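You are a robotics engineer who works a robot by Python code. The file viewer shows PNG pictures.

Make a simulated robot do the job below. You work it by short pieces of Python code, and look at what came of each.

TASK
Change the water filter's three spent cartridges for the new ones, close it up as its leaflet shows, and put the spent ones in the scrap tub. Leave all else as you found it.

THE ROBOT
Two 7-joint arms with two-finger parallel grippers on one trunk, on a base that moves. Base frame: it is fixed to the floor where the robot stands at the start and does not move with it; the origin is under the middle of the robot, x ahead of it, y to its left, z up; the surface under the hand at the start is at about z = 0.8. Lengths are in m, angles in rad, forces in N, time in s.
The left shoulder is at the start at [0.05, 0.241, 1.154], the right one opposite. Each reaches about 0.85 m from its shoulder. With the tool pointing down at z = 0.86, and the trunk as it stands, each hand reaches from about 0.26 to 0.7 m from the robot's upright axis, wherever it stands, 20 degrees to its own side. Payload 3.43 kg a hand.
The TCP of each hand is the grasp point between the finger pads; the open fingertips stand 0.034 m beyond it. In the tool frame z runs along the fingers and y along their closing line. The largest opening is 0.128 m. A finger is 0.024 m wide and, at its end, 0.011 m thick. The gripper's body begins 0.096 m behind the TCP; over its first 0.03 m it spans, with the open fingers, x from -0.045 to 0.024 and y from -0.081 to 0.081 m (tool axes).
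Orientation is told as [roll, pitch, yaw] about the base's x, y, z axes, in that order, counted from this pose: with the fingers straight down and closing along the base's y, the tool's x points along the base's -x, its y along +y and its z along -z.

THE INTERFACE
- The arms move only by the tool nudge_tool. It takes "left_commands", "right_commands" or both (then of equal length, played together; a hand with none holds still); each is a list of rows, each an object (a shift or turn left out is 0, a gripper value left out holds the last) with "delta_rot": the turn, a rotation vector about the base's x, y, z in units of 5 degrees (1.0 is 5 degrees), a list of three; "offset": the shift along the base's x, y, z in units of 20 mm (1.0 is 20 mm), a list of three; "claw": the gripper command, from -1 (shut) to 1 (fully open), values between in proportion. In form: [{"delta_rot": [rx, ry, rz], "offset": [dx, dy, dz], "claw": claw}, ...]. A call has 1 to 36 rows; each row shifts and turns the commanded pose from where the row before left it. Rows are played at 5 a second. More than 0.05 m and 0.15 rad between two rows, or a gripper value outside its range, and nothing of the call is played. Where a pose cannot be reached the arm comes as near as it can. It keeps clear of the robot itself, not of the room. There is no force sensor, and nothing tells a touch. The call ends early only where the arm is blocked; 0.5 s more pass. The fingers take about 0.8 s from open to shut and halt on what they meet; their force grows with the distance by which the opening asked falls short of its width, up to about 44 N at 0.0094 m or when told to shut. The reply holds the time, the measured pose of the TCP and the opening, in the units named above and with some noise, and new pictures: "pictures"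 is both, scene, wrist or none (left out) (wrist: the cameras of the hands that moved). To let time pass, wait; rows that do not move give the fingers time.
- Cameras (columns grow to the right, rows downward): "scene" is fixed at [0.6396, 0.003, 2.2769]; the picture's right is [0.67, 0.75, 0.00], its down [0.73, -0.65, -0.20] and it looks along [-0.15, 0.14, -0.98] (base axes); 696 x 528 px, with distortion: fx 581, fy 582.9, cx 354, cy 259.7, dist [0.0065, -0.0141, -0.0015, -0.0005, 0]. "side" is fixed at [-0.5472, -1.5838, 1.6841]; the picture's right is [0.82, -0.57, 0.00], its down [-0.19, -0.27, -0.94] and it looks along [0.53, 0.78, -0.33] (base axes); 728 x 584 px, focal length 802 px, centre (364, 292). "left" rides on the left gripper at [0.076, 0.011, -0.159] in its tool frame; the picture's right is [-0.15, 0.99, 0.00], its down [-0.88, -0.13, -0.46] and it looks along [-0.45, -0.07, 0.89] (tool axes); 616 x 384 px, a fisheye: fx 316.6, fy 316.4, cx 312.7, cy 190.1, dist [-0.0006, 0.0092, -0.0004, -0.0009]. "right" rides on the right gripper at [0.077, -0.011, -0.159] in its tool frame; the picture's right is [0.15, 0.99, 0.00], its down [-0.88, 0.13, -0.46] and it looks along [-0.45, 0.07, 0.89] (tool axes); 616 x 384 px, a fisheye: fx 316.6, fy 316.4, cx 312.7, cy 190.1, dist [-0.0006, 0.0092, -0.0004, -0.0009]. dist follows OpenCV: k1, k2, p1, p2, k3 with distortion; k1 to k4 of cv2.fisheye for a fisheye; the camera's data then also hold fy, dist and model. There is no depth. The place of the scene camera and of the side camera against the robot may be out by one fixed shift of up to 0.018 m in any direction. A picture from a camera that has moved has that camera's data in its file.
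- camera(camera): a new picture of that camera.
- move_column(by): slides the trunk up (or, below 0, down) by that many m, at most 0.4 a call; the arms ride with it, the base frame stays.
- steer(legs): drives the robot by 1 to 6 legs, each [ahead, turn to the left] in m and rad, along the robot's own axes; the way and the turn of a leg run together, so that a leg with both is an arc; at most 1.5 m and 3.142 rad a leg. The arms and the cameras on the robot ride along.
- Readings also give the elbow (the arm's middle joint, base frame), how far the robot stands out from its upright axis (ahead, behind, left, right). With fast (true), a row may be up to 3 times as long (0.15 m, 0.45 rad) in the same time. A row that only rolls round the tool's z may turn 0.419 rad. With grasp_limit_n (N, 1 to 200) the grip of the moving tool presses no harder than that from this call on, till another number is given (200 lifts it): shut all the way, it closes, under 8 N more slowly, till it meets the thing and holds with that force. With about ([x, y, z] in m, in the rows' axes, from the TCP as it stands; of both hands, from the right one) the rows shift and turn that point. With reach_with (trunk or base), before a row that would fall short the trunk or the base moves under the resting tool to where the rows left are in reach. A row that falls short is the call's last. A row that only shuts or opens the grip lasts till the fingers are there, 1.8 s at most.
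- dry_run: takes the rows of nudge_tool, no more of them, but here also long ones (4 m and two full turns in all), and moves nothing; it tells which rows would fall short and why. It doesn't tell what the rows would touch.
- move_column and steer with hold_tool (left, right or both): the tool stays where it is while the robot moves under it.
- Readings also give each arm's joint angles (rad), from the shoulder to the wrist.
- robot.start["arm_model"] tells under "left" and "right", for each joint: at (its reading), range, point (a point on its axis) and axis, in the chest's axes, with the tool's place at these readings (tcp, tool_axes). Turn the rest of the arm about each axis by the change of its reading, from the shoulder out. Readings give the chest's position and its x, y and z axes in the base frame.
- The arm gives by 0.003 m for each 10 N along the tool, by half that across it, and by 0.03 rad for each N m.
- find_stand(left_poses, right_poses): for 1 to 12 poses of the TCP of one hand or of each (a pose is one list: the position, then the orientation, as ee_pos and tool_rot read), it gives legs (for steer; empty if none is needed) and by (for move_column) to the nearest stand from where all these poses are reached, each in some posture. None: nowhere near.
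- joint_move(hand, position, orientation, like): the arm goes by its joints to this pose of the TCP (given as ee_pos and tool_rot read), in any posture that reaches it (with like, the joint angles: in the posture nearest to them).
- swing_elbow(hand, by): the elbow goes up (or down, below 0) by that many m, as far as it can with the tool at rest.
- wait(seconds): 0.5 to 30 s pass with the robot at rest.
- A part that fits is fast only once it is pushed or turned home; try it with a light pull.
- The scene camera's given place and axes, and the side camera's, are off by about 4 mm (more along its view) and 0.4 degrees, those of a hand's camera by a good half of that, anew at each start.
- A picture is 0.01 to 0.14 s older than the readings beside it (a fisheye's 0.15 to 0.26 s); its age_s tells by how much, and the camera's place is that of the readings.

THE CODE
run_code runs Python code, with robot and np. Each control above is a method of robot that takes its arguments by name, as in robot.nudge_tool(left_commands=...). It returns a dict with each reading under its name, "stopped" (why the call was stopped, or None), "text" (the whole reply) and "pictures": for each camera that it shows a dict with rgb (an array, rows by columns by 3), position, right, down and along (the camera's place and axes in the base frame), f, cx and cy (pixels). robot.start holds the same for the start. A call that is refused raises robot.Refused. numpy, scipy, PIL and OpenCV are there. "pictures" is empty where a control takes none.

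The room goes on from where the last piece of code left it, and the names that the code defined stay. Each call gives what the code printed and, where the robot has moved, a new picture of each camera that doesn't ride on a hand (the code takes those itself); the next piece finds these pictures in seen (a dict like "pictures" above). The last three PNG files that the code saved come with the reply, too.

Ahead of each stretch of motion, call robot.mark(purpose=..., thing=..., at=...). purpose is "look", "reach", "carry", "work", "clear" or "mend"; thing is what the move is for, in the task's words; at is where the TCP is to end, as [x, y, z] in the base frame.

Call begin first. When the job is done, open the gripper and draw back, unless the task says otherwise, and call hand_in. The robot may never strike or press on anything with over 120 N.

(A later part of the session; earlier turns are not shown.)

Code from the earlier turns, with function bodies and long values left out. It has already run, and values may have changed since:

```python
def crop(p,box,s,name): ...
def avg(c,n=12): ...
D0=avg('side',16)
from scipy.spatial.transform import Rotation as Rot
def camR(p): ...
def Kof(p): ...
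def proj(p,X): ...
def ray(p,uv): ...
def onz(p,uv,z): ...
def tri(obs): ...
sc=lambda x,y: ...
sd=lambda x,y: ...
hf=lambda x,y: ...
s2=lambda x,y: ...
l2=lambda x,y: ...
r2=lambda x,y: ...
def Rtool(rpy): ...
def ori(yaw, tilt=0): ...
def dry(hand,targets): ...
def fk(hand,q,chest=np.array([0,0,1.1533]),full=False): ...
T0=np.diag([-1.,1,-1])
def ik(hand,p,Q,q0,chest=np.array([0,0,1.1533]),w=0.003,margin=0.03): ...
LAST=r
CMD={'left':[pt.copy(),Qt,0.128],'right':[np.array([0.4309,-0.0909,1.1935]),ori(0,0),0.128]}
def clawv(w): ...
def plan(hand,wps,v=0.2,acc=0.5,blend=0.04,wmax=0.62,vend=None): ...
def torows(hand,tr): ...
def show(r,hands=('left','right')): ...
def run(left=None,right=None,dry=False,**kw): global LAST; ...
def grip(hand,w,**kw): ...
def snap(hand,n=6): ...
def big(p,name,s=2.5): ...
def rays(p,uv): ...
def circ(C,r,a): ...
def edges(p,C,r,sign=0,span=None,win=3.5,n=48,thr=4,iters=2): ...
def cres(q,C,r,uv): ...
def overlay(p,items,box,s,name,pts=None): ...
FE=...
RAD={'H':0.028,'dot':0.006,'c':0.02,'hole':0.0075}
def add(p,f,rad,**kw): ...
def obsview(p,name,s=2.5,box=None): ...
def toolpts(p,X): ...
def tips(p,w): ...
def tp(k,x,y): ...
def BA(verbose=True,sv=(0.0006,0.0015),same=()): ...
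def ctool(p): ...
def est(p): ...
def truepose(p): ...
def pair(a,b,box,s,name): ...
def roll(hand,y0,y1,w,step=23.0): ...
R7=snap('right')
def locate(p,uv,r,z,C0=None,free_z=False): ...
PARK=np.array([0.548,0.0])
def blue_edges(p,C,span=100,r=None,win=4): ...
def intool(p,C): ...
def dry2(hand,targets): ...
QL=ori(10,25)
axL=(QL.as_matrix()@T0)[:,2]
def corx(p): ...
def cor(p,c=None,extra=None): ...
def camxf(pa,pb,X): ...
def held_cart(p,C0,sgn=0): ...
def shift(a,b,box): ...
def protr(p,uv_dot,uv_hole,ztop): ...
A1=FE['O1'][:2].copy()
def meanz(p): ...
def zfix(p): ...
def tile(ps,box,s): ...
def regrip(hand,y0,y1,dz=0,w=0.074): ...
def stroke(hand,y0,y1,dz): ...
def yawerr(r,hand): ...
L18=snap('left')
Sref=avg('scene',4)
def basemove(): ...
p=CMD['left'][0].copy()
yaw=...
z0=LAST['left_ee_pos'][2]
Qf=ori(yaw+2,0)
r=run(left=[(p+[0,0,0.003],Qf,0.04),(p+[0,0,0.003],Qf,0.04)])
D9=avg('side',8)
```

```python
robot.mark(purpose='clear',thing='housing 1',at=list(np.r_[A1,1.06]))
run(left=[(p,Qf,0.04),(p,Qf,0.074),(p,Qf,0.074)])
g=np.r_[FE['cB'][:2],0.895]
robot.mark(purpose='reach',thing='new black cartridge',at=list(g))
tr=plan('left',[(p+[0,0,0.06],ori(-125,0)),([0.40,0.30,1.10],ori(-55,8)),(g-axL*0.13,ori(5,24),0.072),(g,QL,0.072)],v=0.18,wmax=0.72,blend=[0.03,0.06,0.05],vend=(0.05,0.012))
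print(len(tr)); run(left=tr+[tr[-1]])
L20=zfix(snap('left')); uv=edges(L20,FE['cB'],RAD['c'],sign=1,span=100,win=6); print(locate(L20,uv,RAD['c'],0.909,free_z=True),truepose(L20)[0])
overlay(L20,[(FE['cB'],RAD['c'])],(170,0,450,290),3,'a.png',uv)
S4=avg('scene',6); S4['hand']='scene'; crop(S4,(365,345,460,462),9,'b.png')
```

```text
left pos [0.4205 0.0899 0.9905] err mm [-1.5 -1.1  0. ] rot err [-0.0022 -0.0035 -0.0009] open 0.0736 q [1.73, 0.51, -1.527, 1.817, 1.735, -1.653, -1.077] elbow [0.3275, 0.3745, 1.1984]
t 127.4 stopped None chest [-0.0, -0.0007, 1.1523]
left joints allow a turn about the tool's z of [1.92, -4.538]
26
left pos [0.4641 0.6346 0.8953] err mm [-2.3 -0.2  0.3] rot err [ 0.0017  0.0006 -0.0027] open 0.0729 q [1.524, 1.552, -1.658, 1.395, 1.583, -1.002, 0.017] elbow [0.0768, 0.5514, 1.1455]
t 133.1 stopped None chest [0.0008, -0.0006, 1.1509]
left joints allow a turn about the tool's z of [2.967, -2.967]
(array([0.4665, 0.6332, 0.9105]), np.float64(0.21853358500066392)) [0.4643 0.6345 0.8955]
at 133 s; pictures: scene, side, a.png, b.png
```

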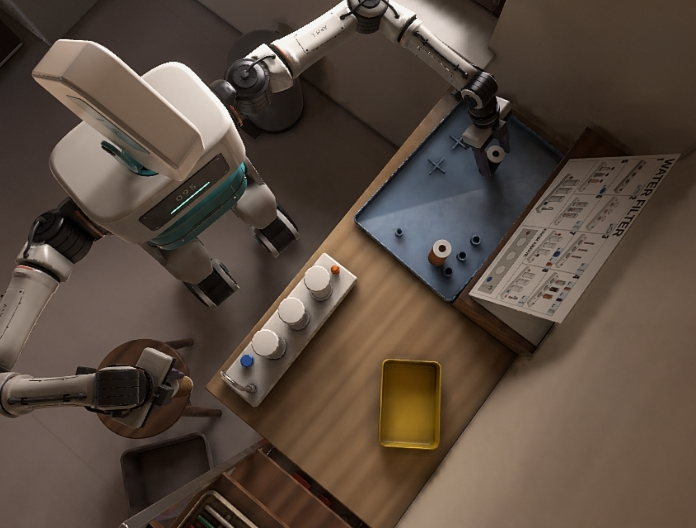

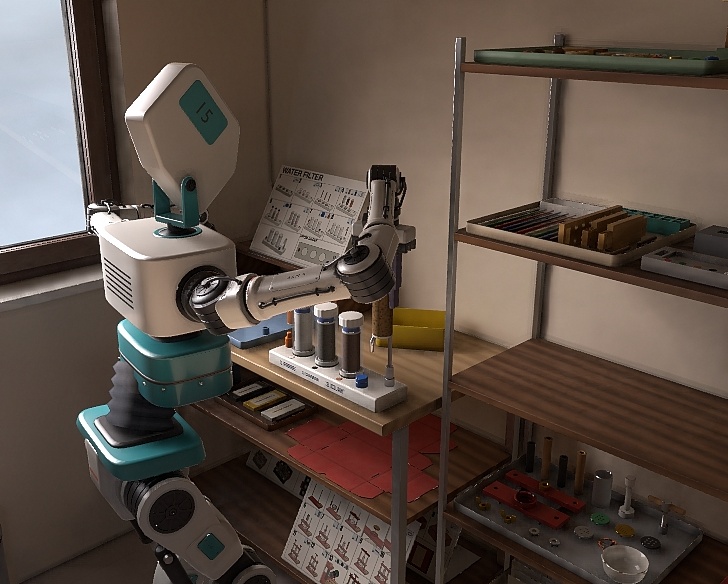

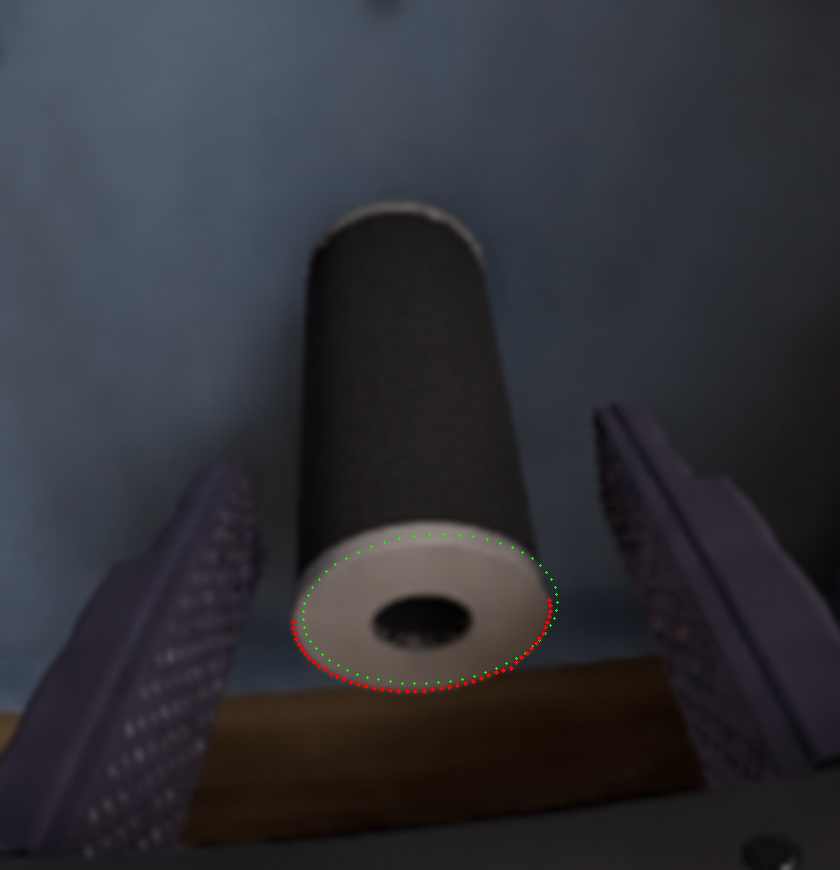

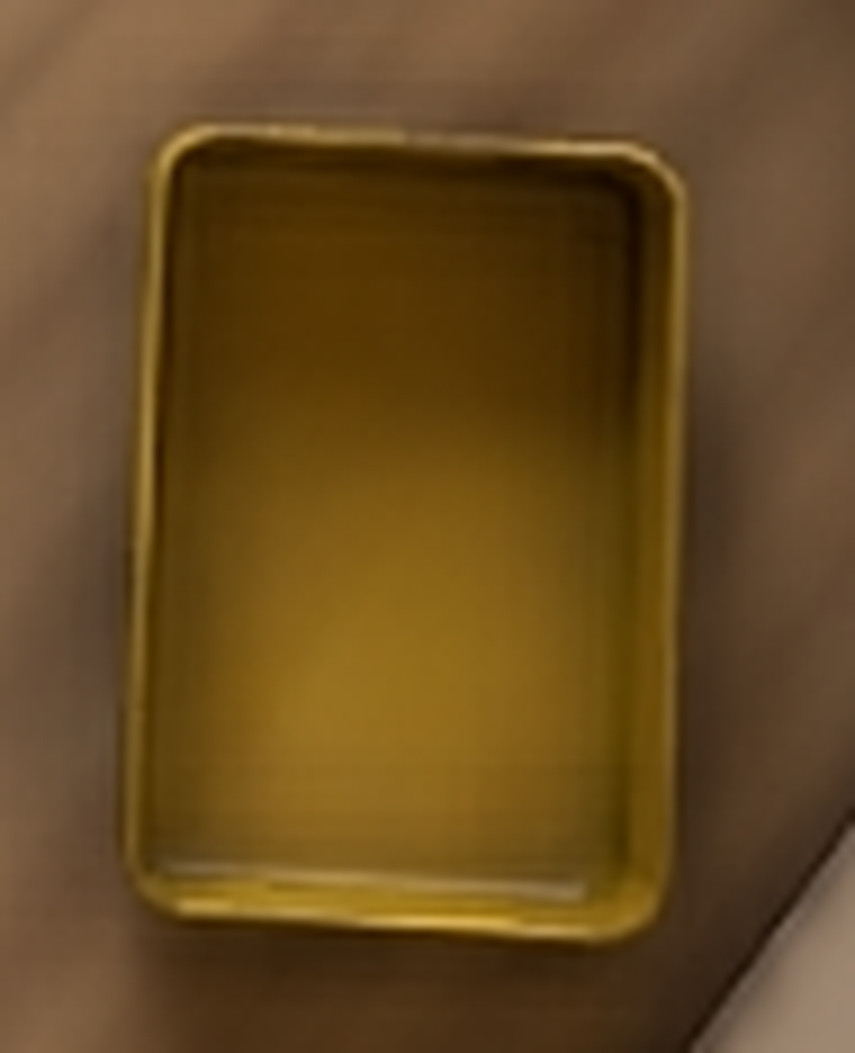

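```python
tb=lambda x,y:(365+x/9-.5,345+y/9-.5)
cs=np.array([onz(cor(S4),tb(*u),0.868) for u in [(160,128),(686,150),(668,938),(128,908)]]); print(cs)
TC=cs.mean(0)[:2]; tn=(cs[1]-cs[0]+cs[2]-cs[3])[:2]/2; tt=(cs[3]-cs[0]+cs[2]-cs[1])[:2]/2; print(TC,np.linalg.norm(tn),np.linalg.norm(tt),np.degrees(np.arctan2(tn[1],tn[0])))
tn/=np.linalg.norm(tn); tt/=np.linalg.norm(tt)
print('rim z',tri([(cor(S4),tb(168,140)),(cor(R7),(1025/2-.5,365/2-.5))]),tri([(cor(S4),tb(675,162)),(cor(R7),(1178/2-.5,282/2-.5))]))
def tubpose(bt,yaw=28,tilt=48,bn=0.036,gap=0.004,Lc=0.102):
    Q=ori(yaw,tilt); ax=(Q.as_matrix()@T0)[:,2]
    B=np.r_[TC+bn*tn+bt*tt,0.803+gap+0.0225*np.sin(np.radians(tilt))]
    return B-ax*Lc,Q,B
for bt in (0.06,0.05,0.0,-0.04):
    P_,Q_,B=tubpose(bt); w=P_-(Q_.as_matrix()@T0)[:,2]*0.236
    print(bt,P_,B,'wrist',w,np.linalg.norm(w-[0.05,-0.241,1.154]))
    print('  ',dry2('right',[([0.48,-0.11,1.12],ori(26,10)),([0.68,-0.02,1.04],ori(28,42)),(P_+[-0.005,0,0.07],Q_),(P_,Q_)]))
```

```text
[[ 0.6511  0.0891  0.868 ]
 [ 0.748   0.1892  0.868 ]
 [ 0.8896  0.0489  0.868 ]
 [ 0.7918 -0.0498  0.868 ]]
[0.7701 0.0693] 0.13906543139725885 0.19850528316395852 45.59929215991992
rim z (array([0.655 , 0.0888, 0.8734]), array([ 0.2, -0.1, -0.1,  0.1])) (array([0.7467, 0.1738, 0.8779]), array([-3.3,  2.5,  1.4, -1.8]))
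0.06 [0.7711 0.0173 0.892 ] [0.838  0.0529 0.8237] wrist [ 0.6162 -0.065   1.0499] 0.601979043849346
   every row is in reach
0.05 [0.7639 0.0243 0.892 ] [0.8309 0.0599 0.8237] wrist [ 0.6091 -0.058   1.0499] 0.5974116518959544
   every row is in reach
0.0 [0.7284 0.0595 0.892 ] [0.7953 0.0951 0.8237] wrist [ 0.5735 -0.0229  1.0499] 0.5766370129964371
   every row is in reach
-0.04 [0.6999 0.0876 0.892 ] [0.7669 0.1232 0.8237] wrist [0.5451 0.0053 1.0499] 0.5626703254185113
   every row is in reach
at 133 s; pictures: scene, side
```

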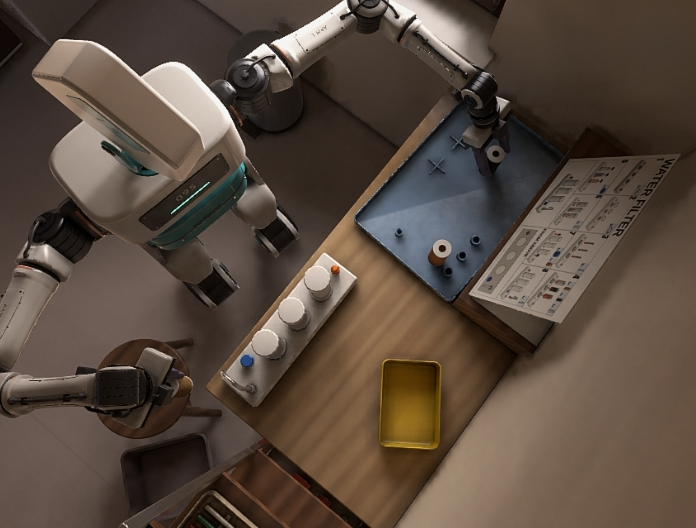

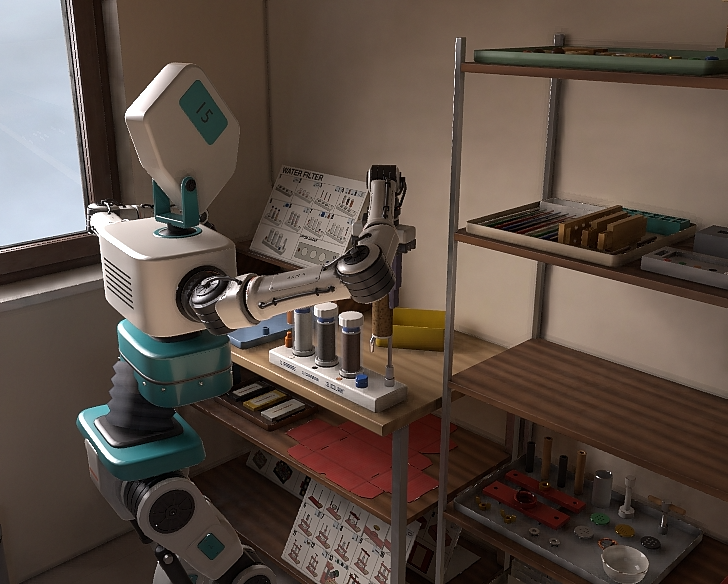

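```python
P_,Q_,B=tubpose(0.052)
robot.mark(purpose='carry',thing='spent cartridge 1',at=list(P_))
tr=plan('right',[([0.47,-0.11,1.125],ori(26,10)),([0.68,-0.02,1.05],ori(28,42)),(P_+[-0.004,0,0.055],Q_)],v=0.19,blend=[0.07,0.06],vend=(0.08,0.01))
r=run(right=tr)
R20=snap('right',3); big(R20,'a.png',2); D9=avg('side',4); crop(D9,(230,220,470,420),5,'b.png')
```

```text
right pos [0.7617 0.0207 0.9495] err mm [ 0.3 -2.2  2.5] rot err [ 0.0002 -0.0047  0.0021] open 0.0418 q [1.508, 0.04, -1.614, 0.714, 1.34, -0.674, 0.3] elbow [0.3635, -0.2338, 1.1289]
t 137.2 stopped None chest [0.0015, -0.0005, 1.1494]
right joints allow a turn about the tool's z of [2.793, -3.316]
at 137 s; pictures: scene, side, a.png, b.png
```

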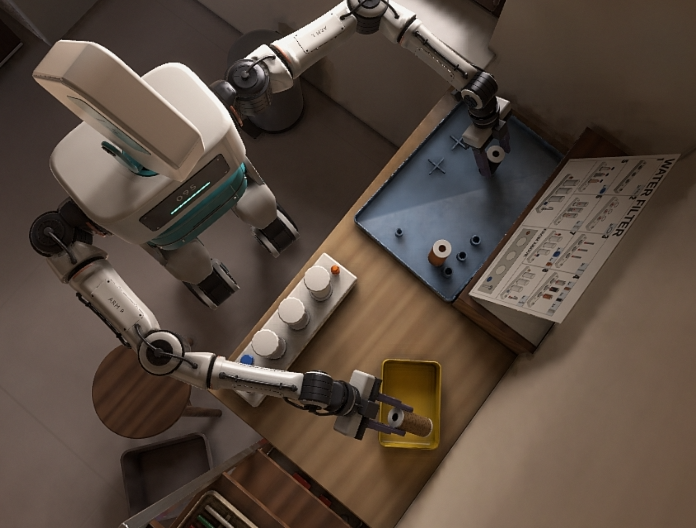

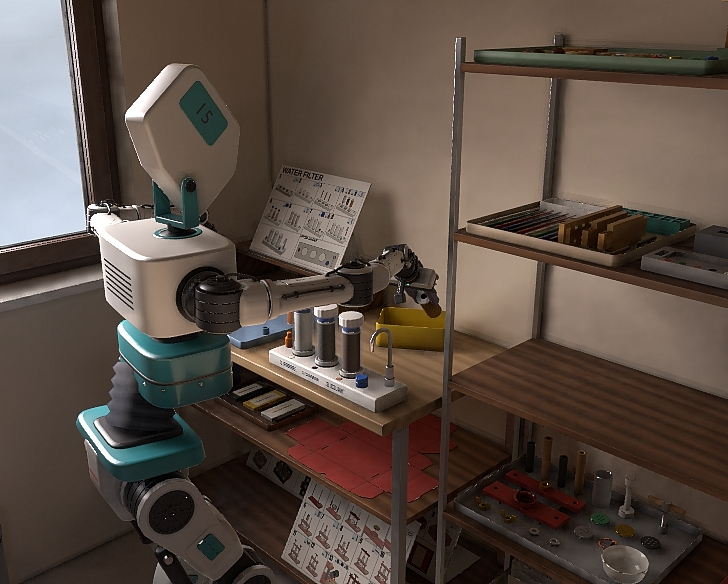

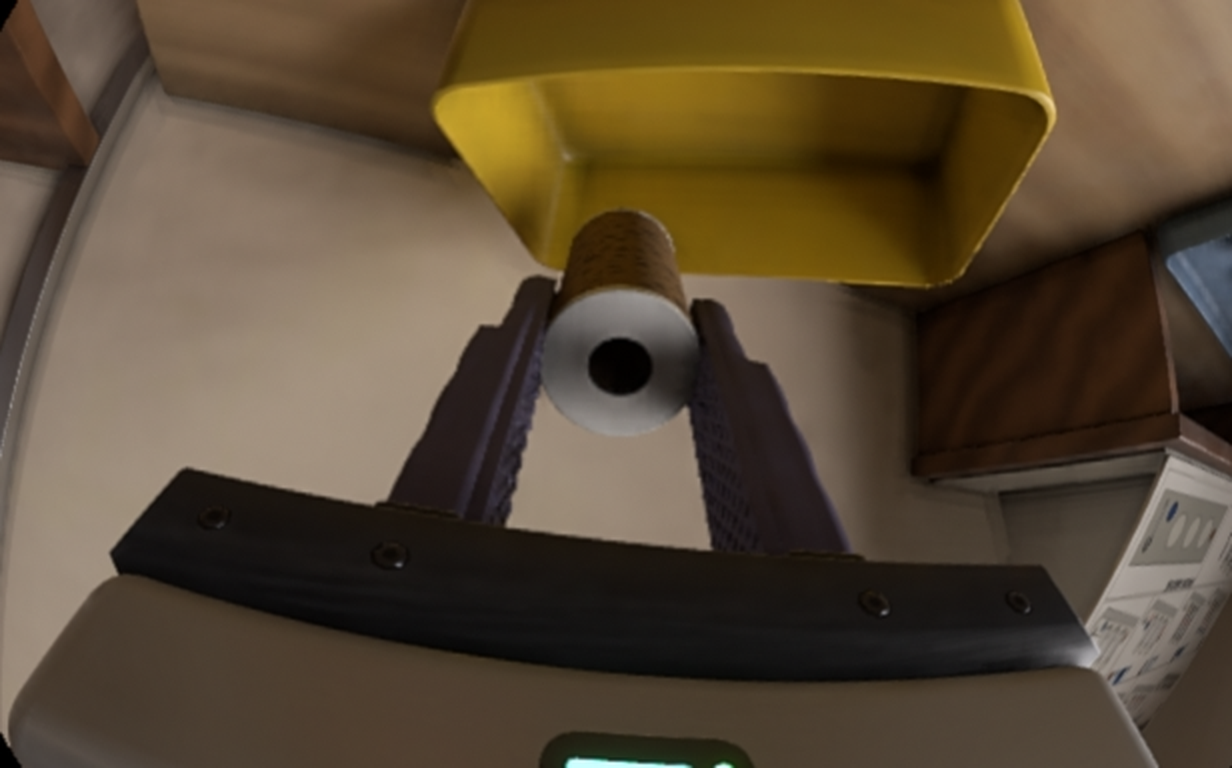

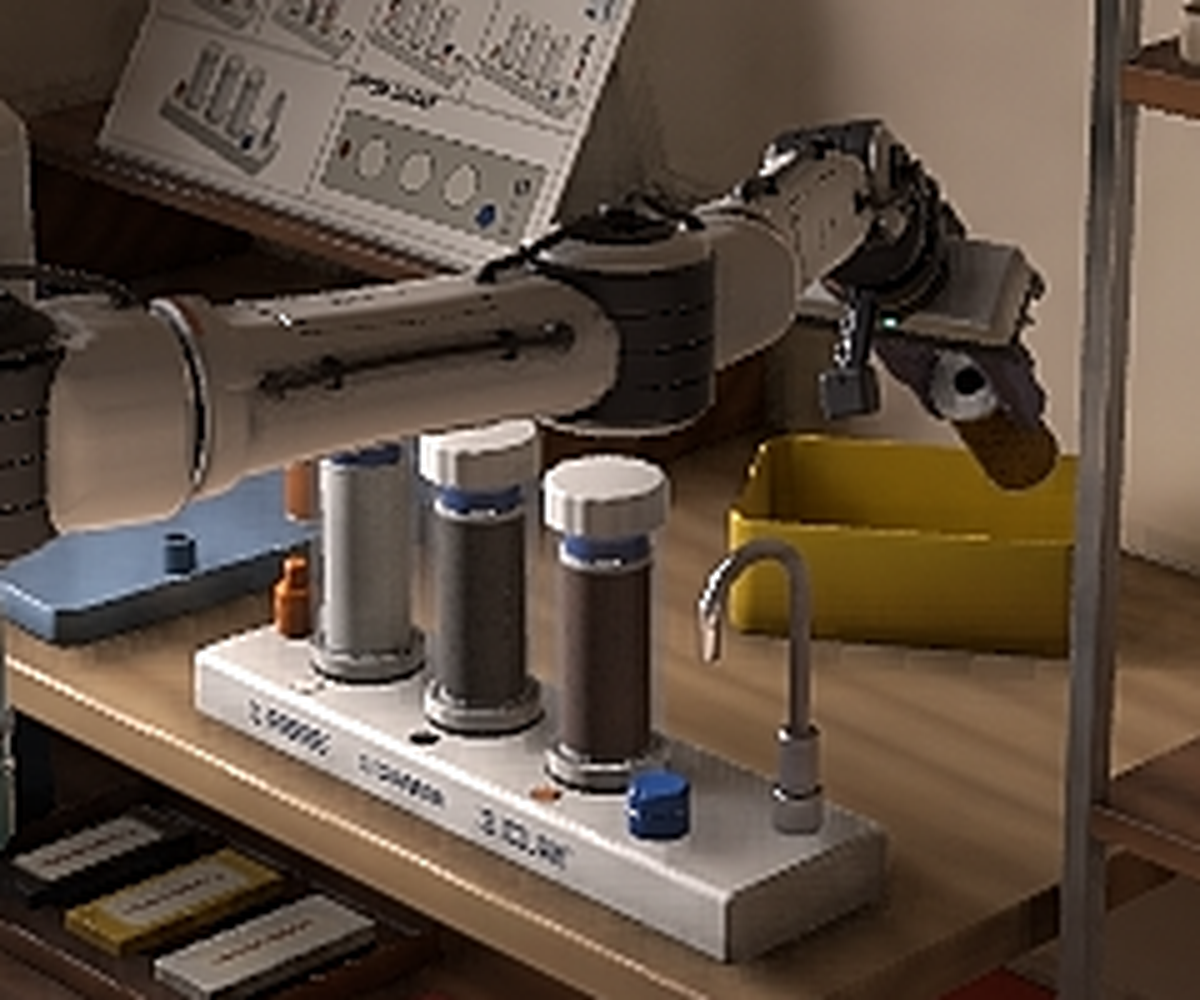

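```python
tr=plan('right',[(P_,Q_)],v=0.1,vend=(0.04,0.008)); r=run(right=tr)
robot.mark(purpose='clear',thing='spent cartridge 1',at=list(P_+[-0.05,-0.03,0.1]))
r=run(right=[(P_,Q_,0.060),(P_,Q_,0.060),(P_,Q_,0.060)])
S4=avg('scene',4); crop(S4,(345,345,460,462),8,'b.png'); R21=snap('right',3); big(R21,'a.png',2)
```

```text
right pos [0.7669 0.0201 0.8929] err mm [ 1.5 -2.8  0.9] rot err [ 0.0014 -0.0041  0.0036] open 0.0418 q [1.4, -0.03, -1.587, 0.559, 1.344, -0.586, 0.19] elbow [0.3552, -0.213, 1.0963]
t 138.5 stopped None chest [0.0015, -0.0006, 1.1494]
right joints allow a turn about the tool's z of [2.793, -3.142]
right pos [0.7668 0.0203 0.893 ] err mm [ 1.4 -2.6  1. ] rot err [ 0.0014 -0.0041  0.0036] open 0.0598 q [1.4, -0.031, -1.587, 0.557, 1.344, -0.586, 0.19] elbow [0.3539, -0.2112, 1.0954]
t 139.4 stopped None chest [0.0014, -0.0006, 1.1494]
right joints allow a turn about the tool's z of [2.793, -3.142]
at 139 s; pictures: scene, side, b.png, a.png
```

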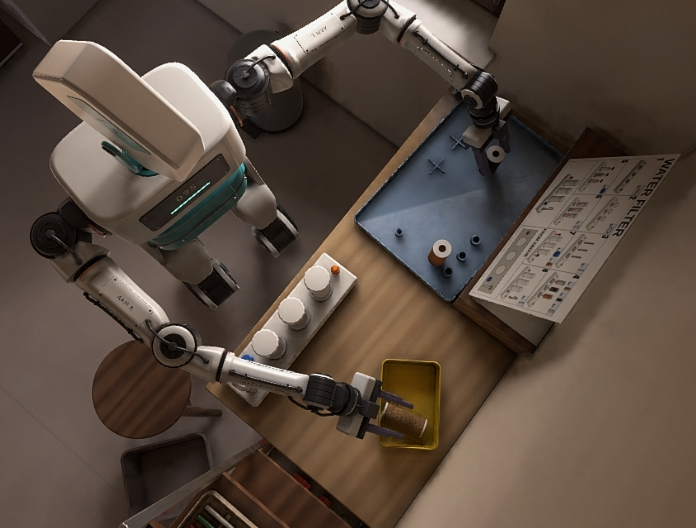

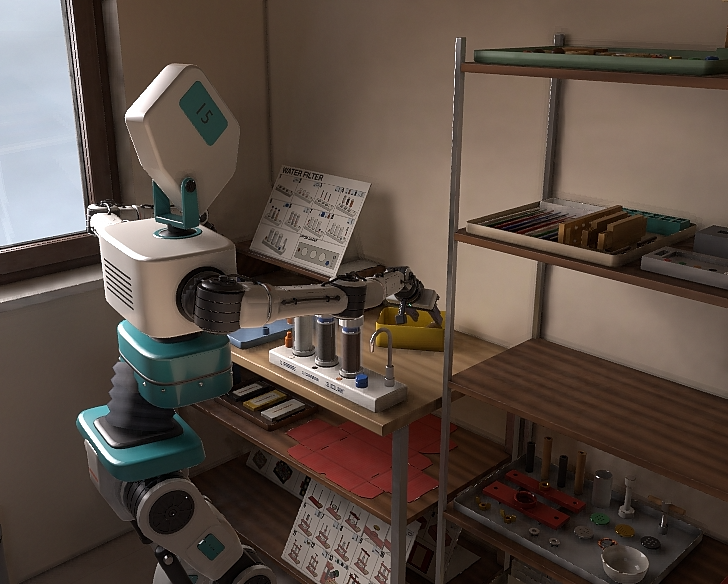

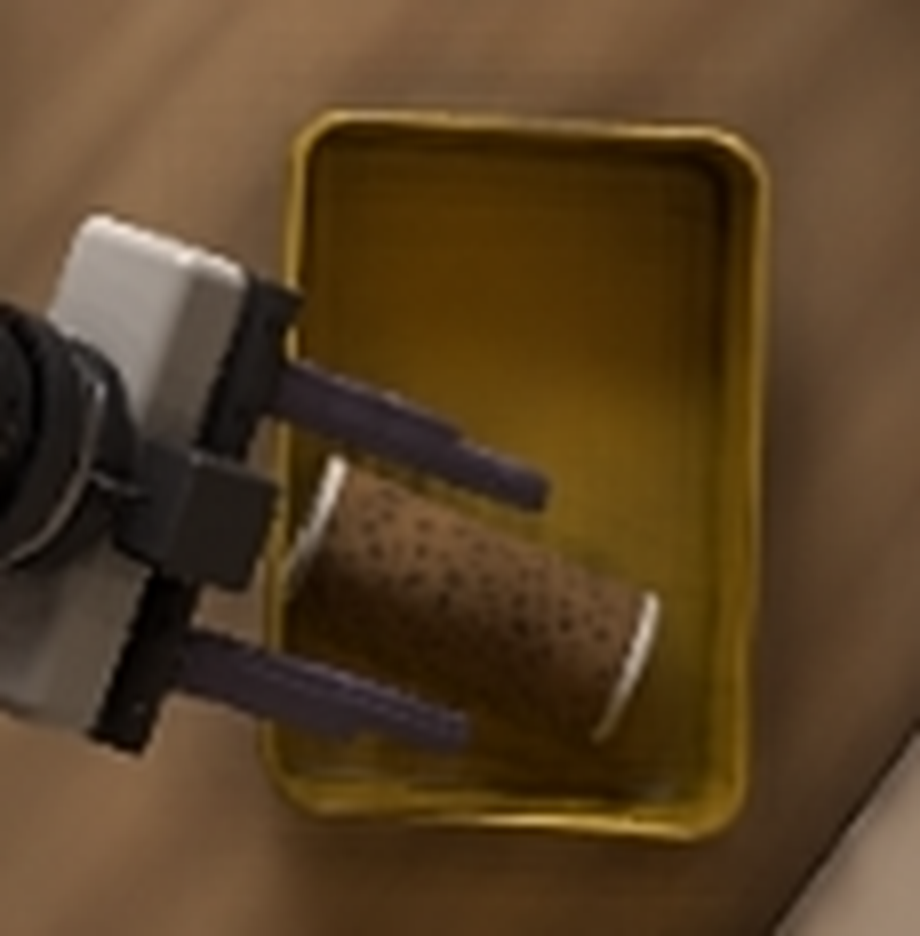

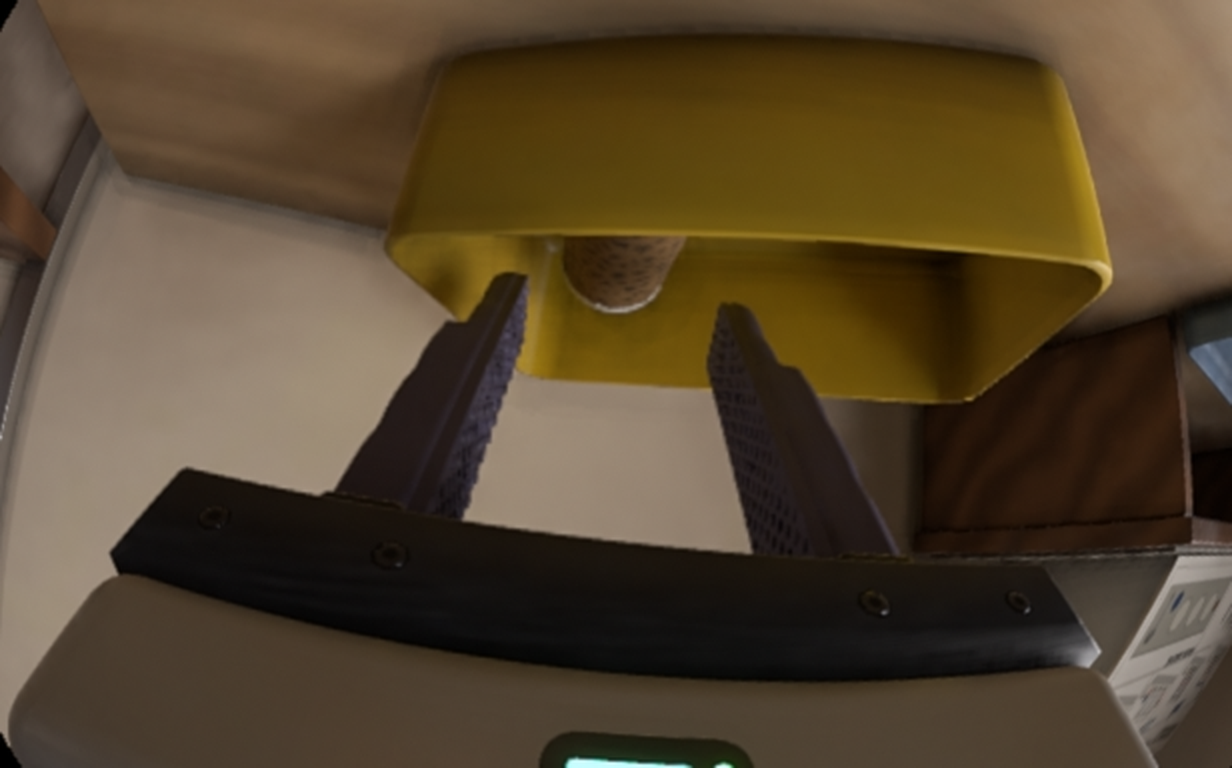

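```python
A2=np.array([0.437,0.003]); ZH=0.994
robot.mark(purpose='reach',thing='housing 2',at=list(np.r_[A2,0.991]))
tr=plan('right',[(P_+[-0.03,-0.015,0.10],ori(24,42)),([0.58,-0.01,1.09],ori(-20,18),0.075),(np.r_[A2,1.075],ori(-78,0)),(np.r_[A2,0.991],ori(-85,0))],v=0.18,wmax=0.72,blend=[0.05,0.06,0.03],vend=(0.05,0.01))
print(len(tr)); r=run(right=tr+[tr[-1]])
def top_off(hand,A,z,name='a.png'):
    p=zfix(snap(hand)); uv=edges(p,np.r_[A,z],RAD['H'],sign=1,span=75,win=6); C,s=locate(p,uv,RAD['H'],z); t,T=truepose(p)
    print('top',C,round(s,2),'tcp',t,'world off',(C-t)[:2]*1000,'tool',(C-t)@T*1000)
    overlay(p,[(C,RAD['H'])],(190,40,430,250),4,name,uv); return p,(C-t)[:2]
R22,o=top_off('right',A2,ZH)
```

```text
21
right pos [0.4381 0.0028 0.9926] err mm [ 1.1 -0.2  1.6] rot err [-0.0028 -0.0023  0.0055] open 0.0749 q [1.796, 0.204, -1.604, 1.548, 1.789, -1.59, 2.82] elbow [0.3494, -0.285, 1.2211]
t 143.9 stopped None chest [-0.0009, 0.0002, 1.1511]
right joints allow a turn about the tool's z of [0.175, -5.76]
top [0.4366 0.0062 0.994 ] 0.74 tcp [0.4379 0.0026 0.9922] world off [-1.3678  3.5913] tool [ 3.7011 -1.0304 -1.7793]
at 144 s; pictures: scene, side, a.png
```

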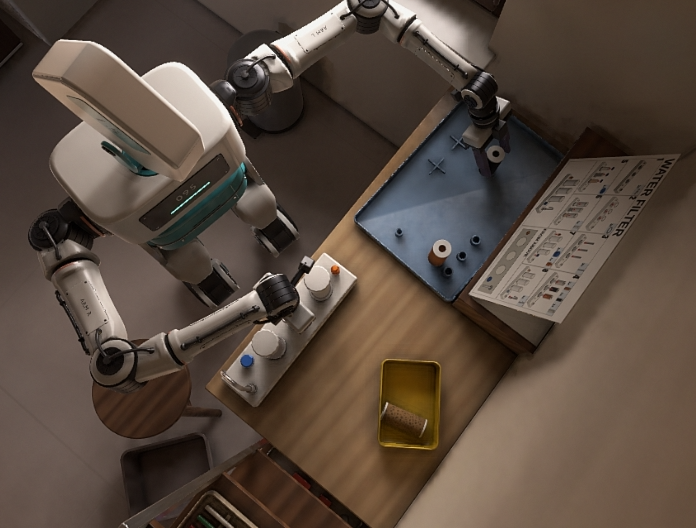

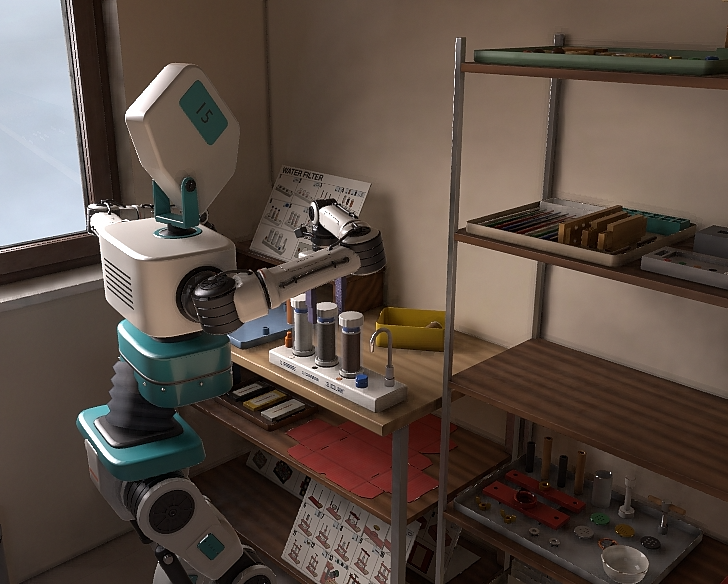

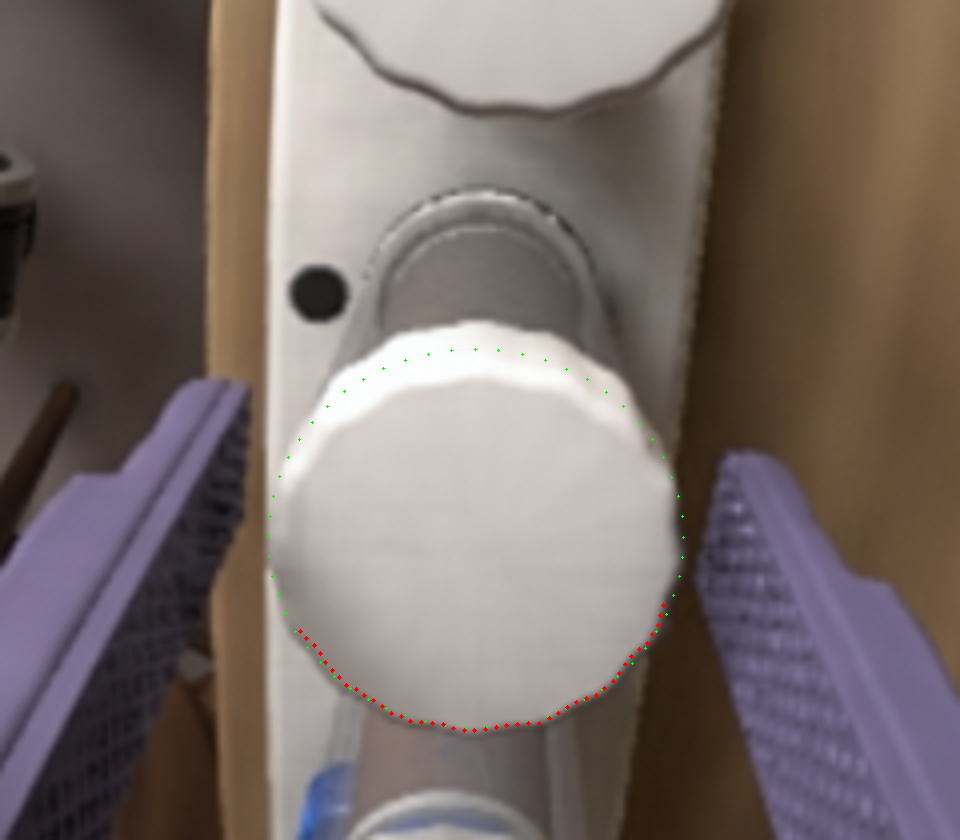

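```python
robot.mark(purpose='work',thing='housing 2',at=list(np.r_[A2,1.0]))
p=CMD['right'][0]+[-0.001,0.0006,0]; Q=CMD['right'][1]
r=run(right=[(p,Q,0.066),(p,Q,0.04)]); z0=r['right_ee_pos'][2]
R23,o=top_off('right',A2,ZH)
Sref=avg('scene',4)
p=p+[0,0,0.002]
tr=[(p,ori(-82,0),0.04),(p,ori(-75,0),0.04)]+[(p,ori(a,0),0.04) for a in list(np.linspace(-60,155,11))+[165]]
r=run(right=tr); print('rise',r['right_ee_pos'][2]-z0,'yawerr',yawerr(r,'right'))
```

```text
right pos [0.4374 0.0013 0.9925] err mm [ 1.4 -2.3  1.5] rot err [-0.0028 -0.0023  0.0055] open 0.0582 q [1.796, 0.208, -1.604, 1.553, 1.789, -1.588, 2.82] elbow [0.3494, -0.285, 1.2211]
t 144.6 stopped None chest [-0.0009, 0.0001, 1.151]
right joints allow a turn about the tool's z of [0.175, -5.76]
top [0.4372 0.0031 0.994 ] 0.64 tcp [0.4376 0.0013 0.9922] world off [-0.3727  1.7967] tool [ 1.8198 -0.2018 -1.7619]
right pos [0.4368 0.0027 0.9945] err mm [ 0.8 -0.9  1.5] rot err [-0.0002  0.0032  0.0042] open 0.0582 q [1.649, 0.195, -1.421, 1.548, 1.648, -1.738, -1.518] elbow [0.3584, -0.2845, 1.1791]
t 147.8 stopped None chest [0.0001, 0.0001, 1.1526]
right joints allow a turn about the tool's z of [4.538, -1.396]
rise 0.0020000000000000018 yawerr 0.004208230703742885
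at 148 s; pictures: scene, side, a.png
```

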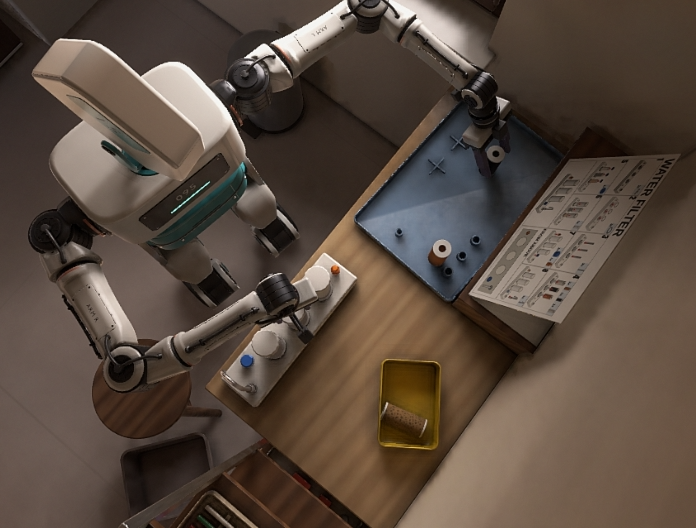

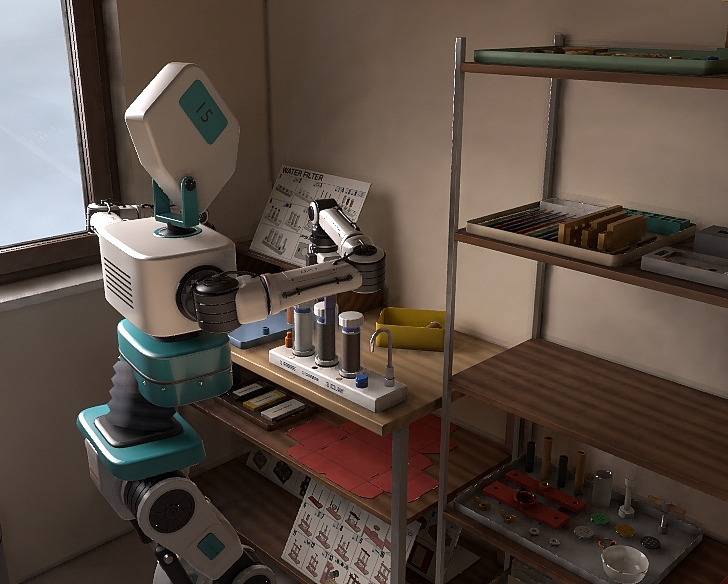

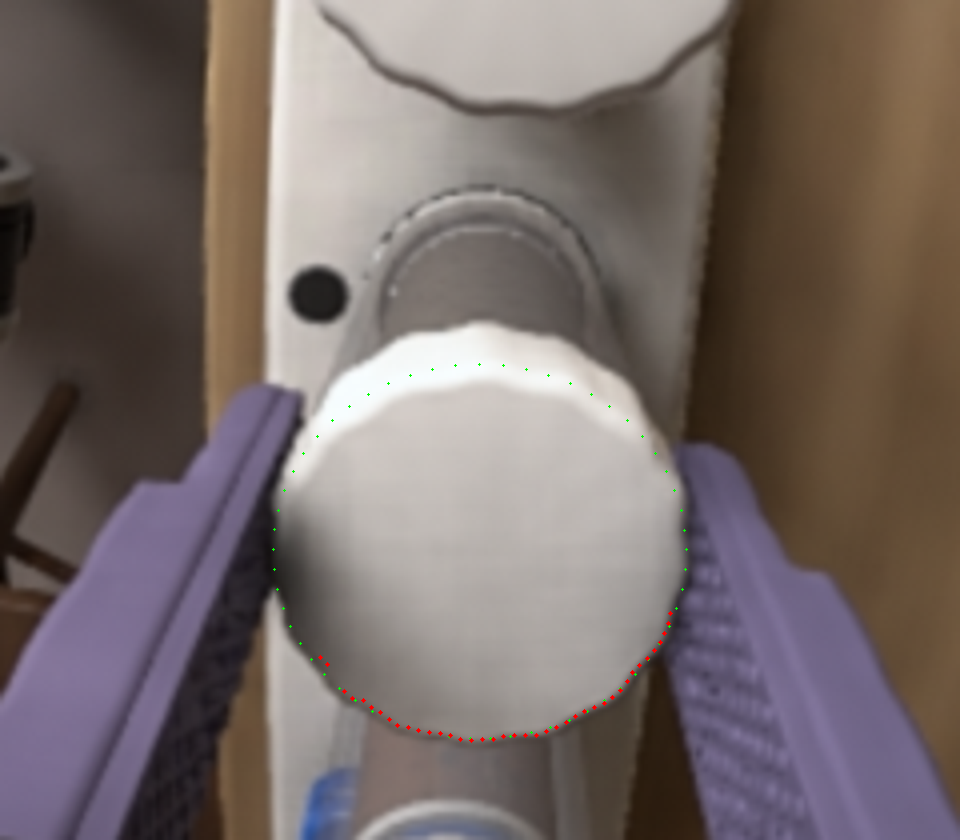

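```python
regrip('right',165,-85)
r=run(right=stroke('right',-85,165,0.002))
r=regrip('right',165,-85); z0=r['right_ee_pos'][2]
R24,o=top_off('right',A2,ZH+0.0042)
r=run(right=stroke('right',-85,152,0.005)); print('rise',r['right_ee_pos'][2]-z0)
R25=zfix(snap('right')); crop(R25,(190,40,430,250),4,'a.png'); D9=avg('side',6); pair(D0,D9,(300,295,370,385),10,'b.png')
```

```text
right pos [0.4376 0.0016 0.9939] err mm [ 1.6 -2.   0.9] rot err [-0.0002  0.0032  0.0042] open 0.0735 q [1.649, 0.197, -1.421, 1.546, 1.648, -1.74, -1.522] elbow [0.3584, -0.2845, 1.1791]
t 148.5 stopped None chest [-0.0, -0.0002, 1.1527]
right joints allow a turn about the tool's z of [4.538, -1.396]
right pos [0.4373 0.0021 0.9939] err mm [ 1.3 -1.5  0.9] rot err [-0.0055 -0.0055 -0.0005] open 0.0735 q [1.81, 0.202, -1.611, 1.548, 1.799, -1.588, 2.827] elbow [0.3491, -0.2851, 1.2229]
t 151.3 stopped None chest [-0.0002, 0.0011, 1.1506]
right joints allow a turn about the tool's z of [0.175, -5.76]
right pos [0.4377 0.002  0.994 ] err mm [ 1.7 -1.6  1. ] rot err [-0.0055 -0.0055  0.0015] open 0.0575 q [1.81, 0.202, -1.609, 1.548, 1.798, -1.588, 2.826] elbow [0.3491, -0.2851, 1.2229]
t 152.1 stopped None chest [-0.0001, 0.0009, 1.1508]
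right joints allow a turn about the tool's z of [0.175, -5.76]
right pos [0.4363 0.0031 0.9974] err mm [ 0.3 -0.5  2.4] rot err [-0.0014  0.0066  0.0022] open 0.0575 q [1.656, 0.195, -1.424, 1.541, 1.655, -1.74, -1.524] elbow [0.3567, -0.2797, 1.1786]
t 155.1 stopped None chest [0.0006, 0.001, 1.1533]
right joints allow a turn about the tool's z of [4.538, -1.396]
right pos [0.4366 0.0026 0.996 ] err mm [ 0.6 -1.   1. ] rot err [-0.0016  0.0056  0.0082] open 0.0738 q [1.655, 0.195, -1.422, 1.543, 1.655, -1.74, -1.525] elbow [0.3567, -0.2797, 1.1786]
t 155.8 stopped None chest [0.0004, 0.0007, 1.1533]
right joints allow a turn about the tool's z of [4.538, -1.396]
right pos [0.4369 0.0009 0.9955] err mm [ 0.9 -2.7  0.5] rot err [ 0.0004 -0.005   0.0015] open 0.0738 q [1.81, 0.211, -1.607, 1.555, 1.799, -1.587, 2.827] elbow [0.3492, -0.2852, 1.2189]
t 158.7 stopped None chest [-0.0002, -0.0003, 1.1505]
right joints allow a turn about the tool's z of [0.175, -5.76]
right pos [0.4373 0.001  0.9957] err mm [ 1.3 -2.6  0.7] rot err [ 0.0004 -0.005  -0.0005] open 0.0577 q [1.81, 0.209, -1.607, 1.553, 1.799, -1.588, 2.826] elbow [0.3492, -0.2852, 1.2189]
t 159.4 stopped None chest [-0.0002, -0.0002, 1.1505]
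right joints allow a turn about the tool's z of [0.175, -5.76]
top [0.4372 0.0035 0.9982] 0.63 tcp [0.4375 0.0012 0.9963] world off [-0.3149  2.3068] tool [ 2.3278 -0.1065 -1.9177]
right pos [0.4367 0.0012 1.0008] err mm [ 0.7 -2.4  0.8] rot err [-0.0008  0.0049  0.0041] open 0.0576 q [1.648, 0.195, -1.405, 1.541, 1.648, -1.756, -1.299] elbow [0.3585, -0.2813, 1.1859]
t 162.3 stopped None chest [-0.0005, 0.0006, 1.1548]
right joints allow a turn about the tool's z of [4.363, -1.571]
rise 0.005099999999999882
at 162 s; pictures: scene, side, a.png, b.png
```

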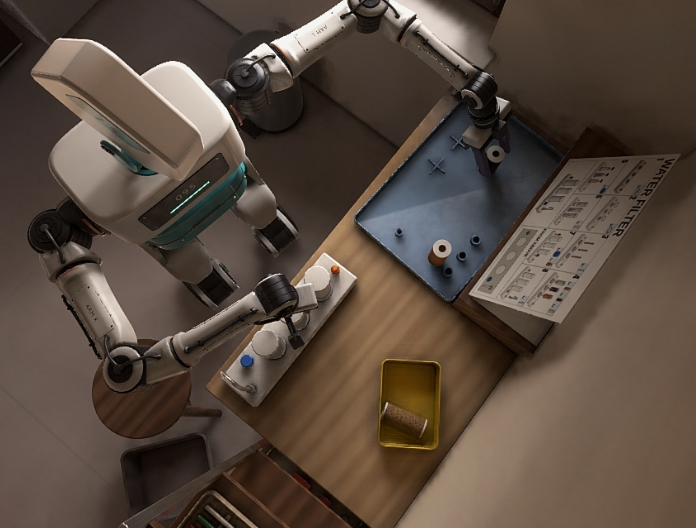

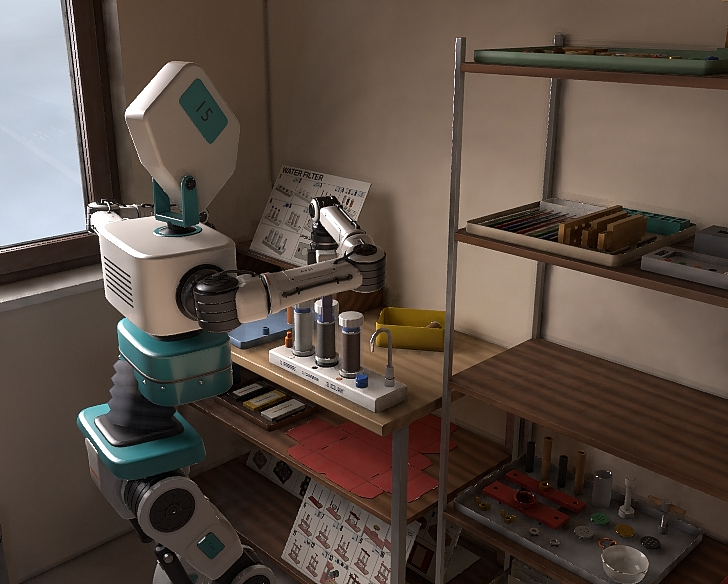

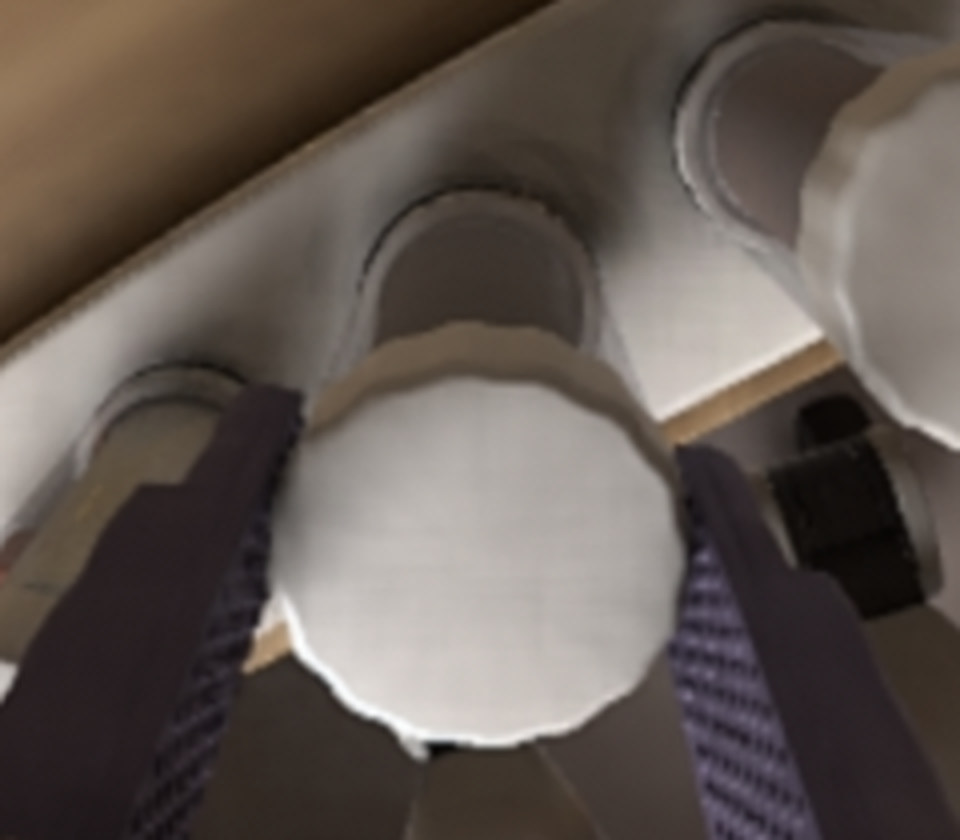

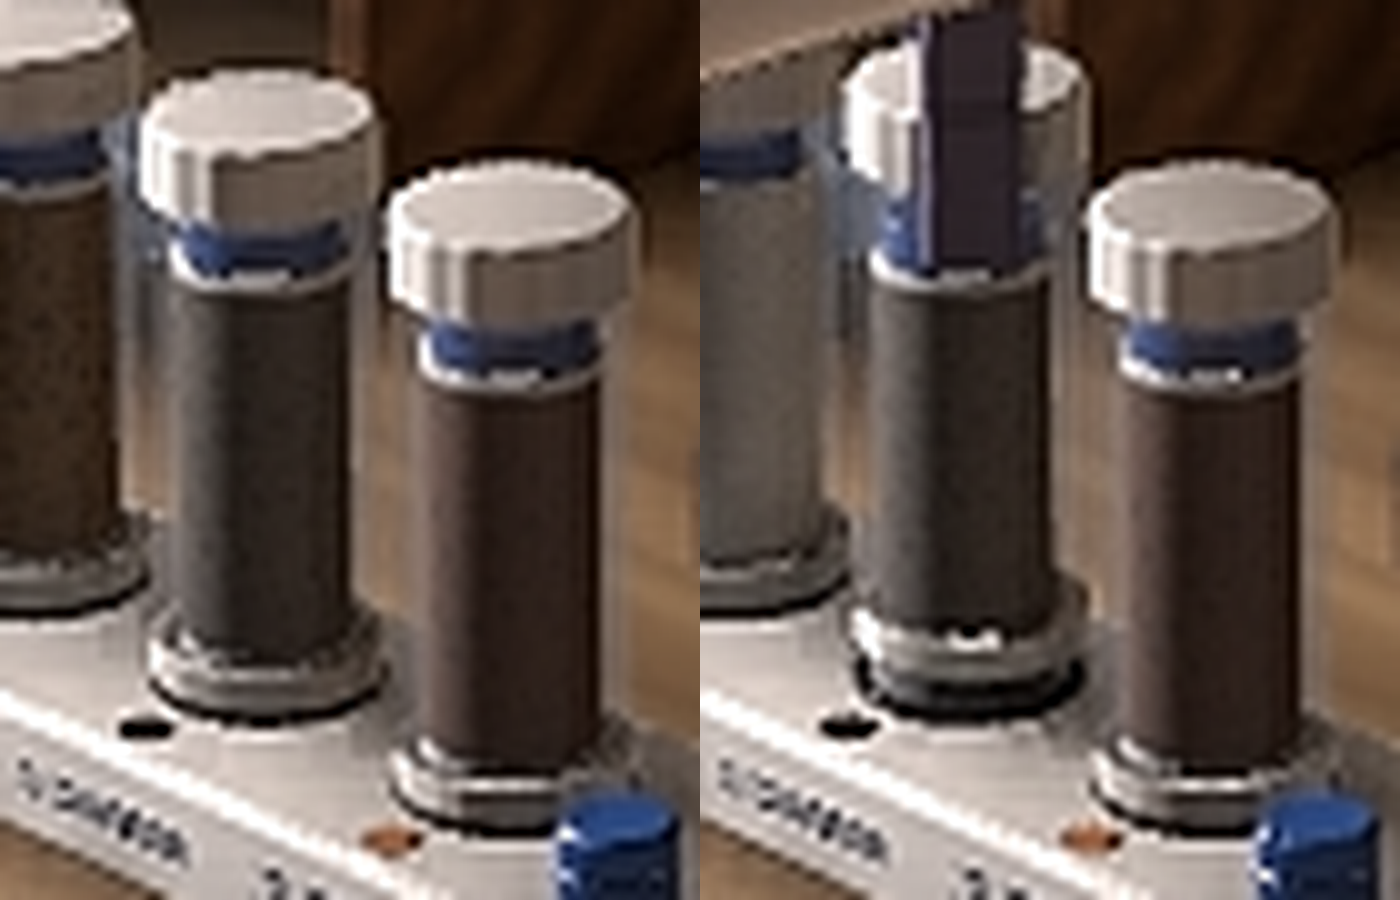

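```python
c=CMD['right'][0]; Qn=CMD['right'][1]; up=c+[-0.0008,0.0018,0]
robot.mark(purpose='carry',thing='housing 2',at=list(np.r_[PARK,0.948]))
Qp=ori(100,0)
tr=plan('right',[(up+[0,0,0.004],),(np.r_[up[:2],1.155],Qn),(np.r_[0.515,0.002,1.145],ori(128,0)),(np.r_[PARK,1.06],ori(108,0)),(np.r_[PARK,0.9462],Qp)],v=0.18,blend=[0.002,0.012,0.035,0.04],vend=(0.028,0.008))
r=run(right=tr+[tr[-1]])
assert r['right_ee_pos'][2]-CMD['right'][0][2]>0.0008, 'no contact'
robot.mark(purpose='clear',thing='housing 2',at=list(np.r_[PARK,1.0]))
run(right=[(np.r_[PARK,0.9475],Qp,0.04),(np.r_[PARK,0.9475],Qp,0.076),(np.r_[PARK,0.9475],Qp,0.076)])
QK=ori(60,0)
robot.mark(purpose='reach',thing='blue cap 2',at=list(np.r_[A2,0.9935]))
tr=plan('right',[(np.r_[PARK,1.045],ori(90,0)),(np.r_[A2,1.05],QK,0.06),(np.r_[A2,0.9925],QK,0.056)],v=0.17,blend=[0.035,0.025],vend=(0.03,0.006))
r=run(right=tr+[tr[-1]])
def ring_off(hand,A,z,name='a.png'):
    p=zfix(snap(hand)); uv=blue_edges(p,np.r_[A,z],span=80); C,s=locate(p,uv,0.0195,z); t,T=truepose(p)
    print('ring',C,round(s,2),'tcp',t,'world off',(C-t)[:2]*1000,'tool',(C-t)@T*1000)
    overlay(p,[(C,0.0195)],(220,60,400,230),5,name,uv); return p,(C-t)[:2]
R26,o=ring_off('right',A2,0.9655)
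```

```text
right pos [ 0.5476 -0.0017  0.9477] err mm [-0.4 -1.7  1.5] rot err [ 0.0026  0.0025 -0.0013] open 0.0576 q [1.735, 0.035, -1.756, 1.0, 1.808, -1.511, -0.803] elbow [0.3601, -0.2334, 1.1989]
t 165.9 stopped None chest [-0.0009, -0.0005, 1.1505]
right joints allow a turn about the tool's z of [3.84, -2.094]
right pos [ 0.5475 -0.0016  0.9476] err mm [-0.5 -1.6  0.1] rot err [ 0.0006  0.0021 -0.0013] open 0.076 q [1.735, 0.035, -1.756, 1.0, 1.806, -1.513, -0.801] elbow [0.3601, -0.2334, 1.1989]
t 167.0 stopped None chest [-0.0008, -0.0005, 1.1505]
right joints allow a turn about the tool's z of [3.84, -2.094]
right pos [0.4384 0.0019 0.9924] err mm [ 1.4 -1.1 -0.1] rot err [ 0.0017 -0.001  -0.0022] open 0.0559 q [1.929, 0.192, -1.772, 1.546, 1.927, -1.456, 0.253] elbow [0.3408, -0.2783, 1.255]
t 170.1 stopped None chest [0.0004, 0.0006, 1.1515]
right joints allow a turn about the tool's z of [3.142, -3.316]
ring [0.4384 0.0043 0.9655] 0.52 tcp [0.4389 0.002  0.9929] world off [-0.5115  2.3427] tool [-1.7805  1.5892 27.4439]
at 170 s; pictures: scene, side, a.png
```

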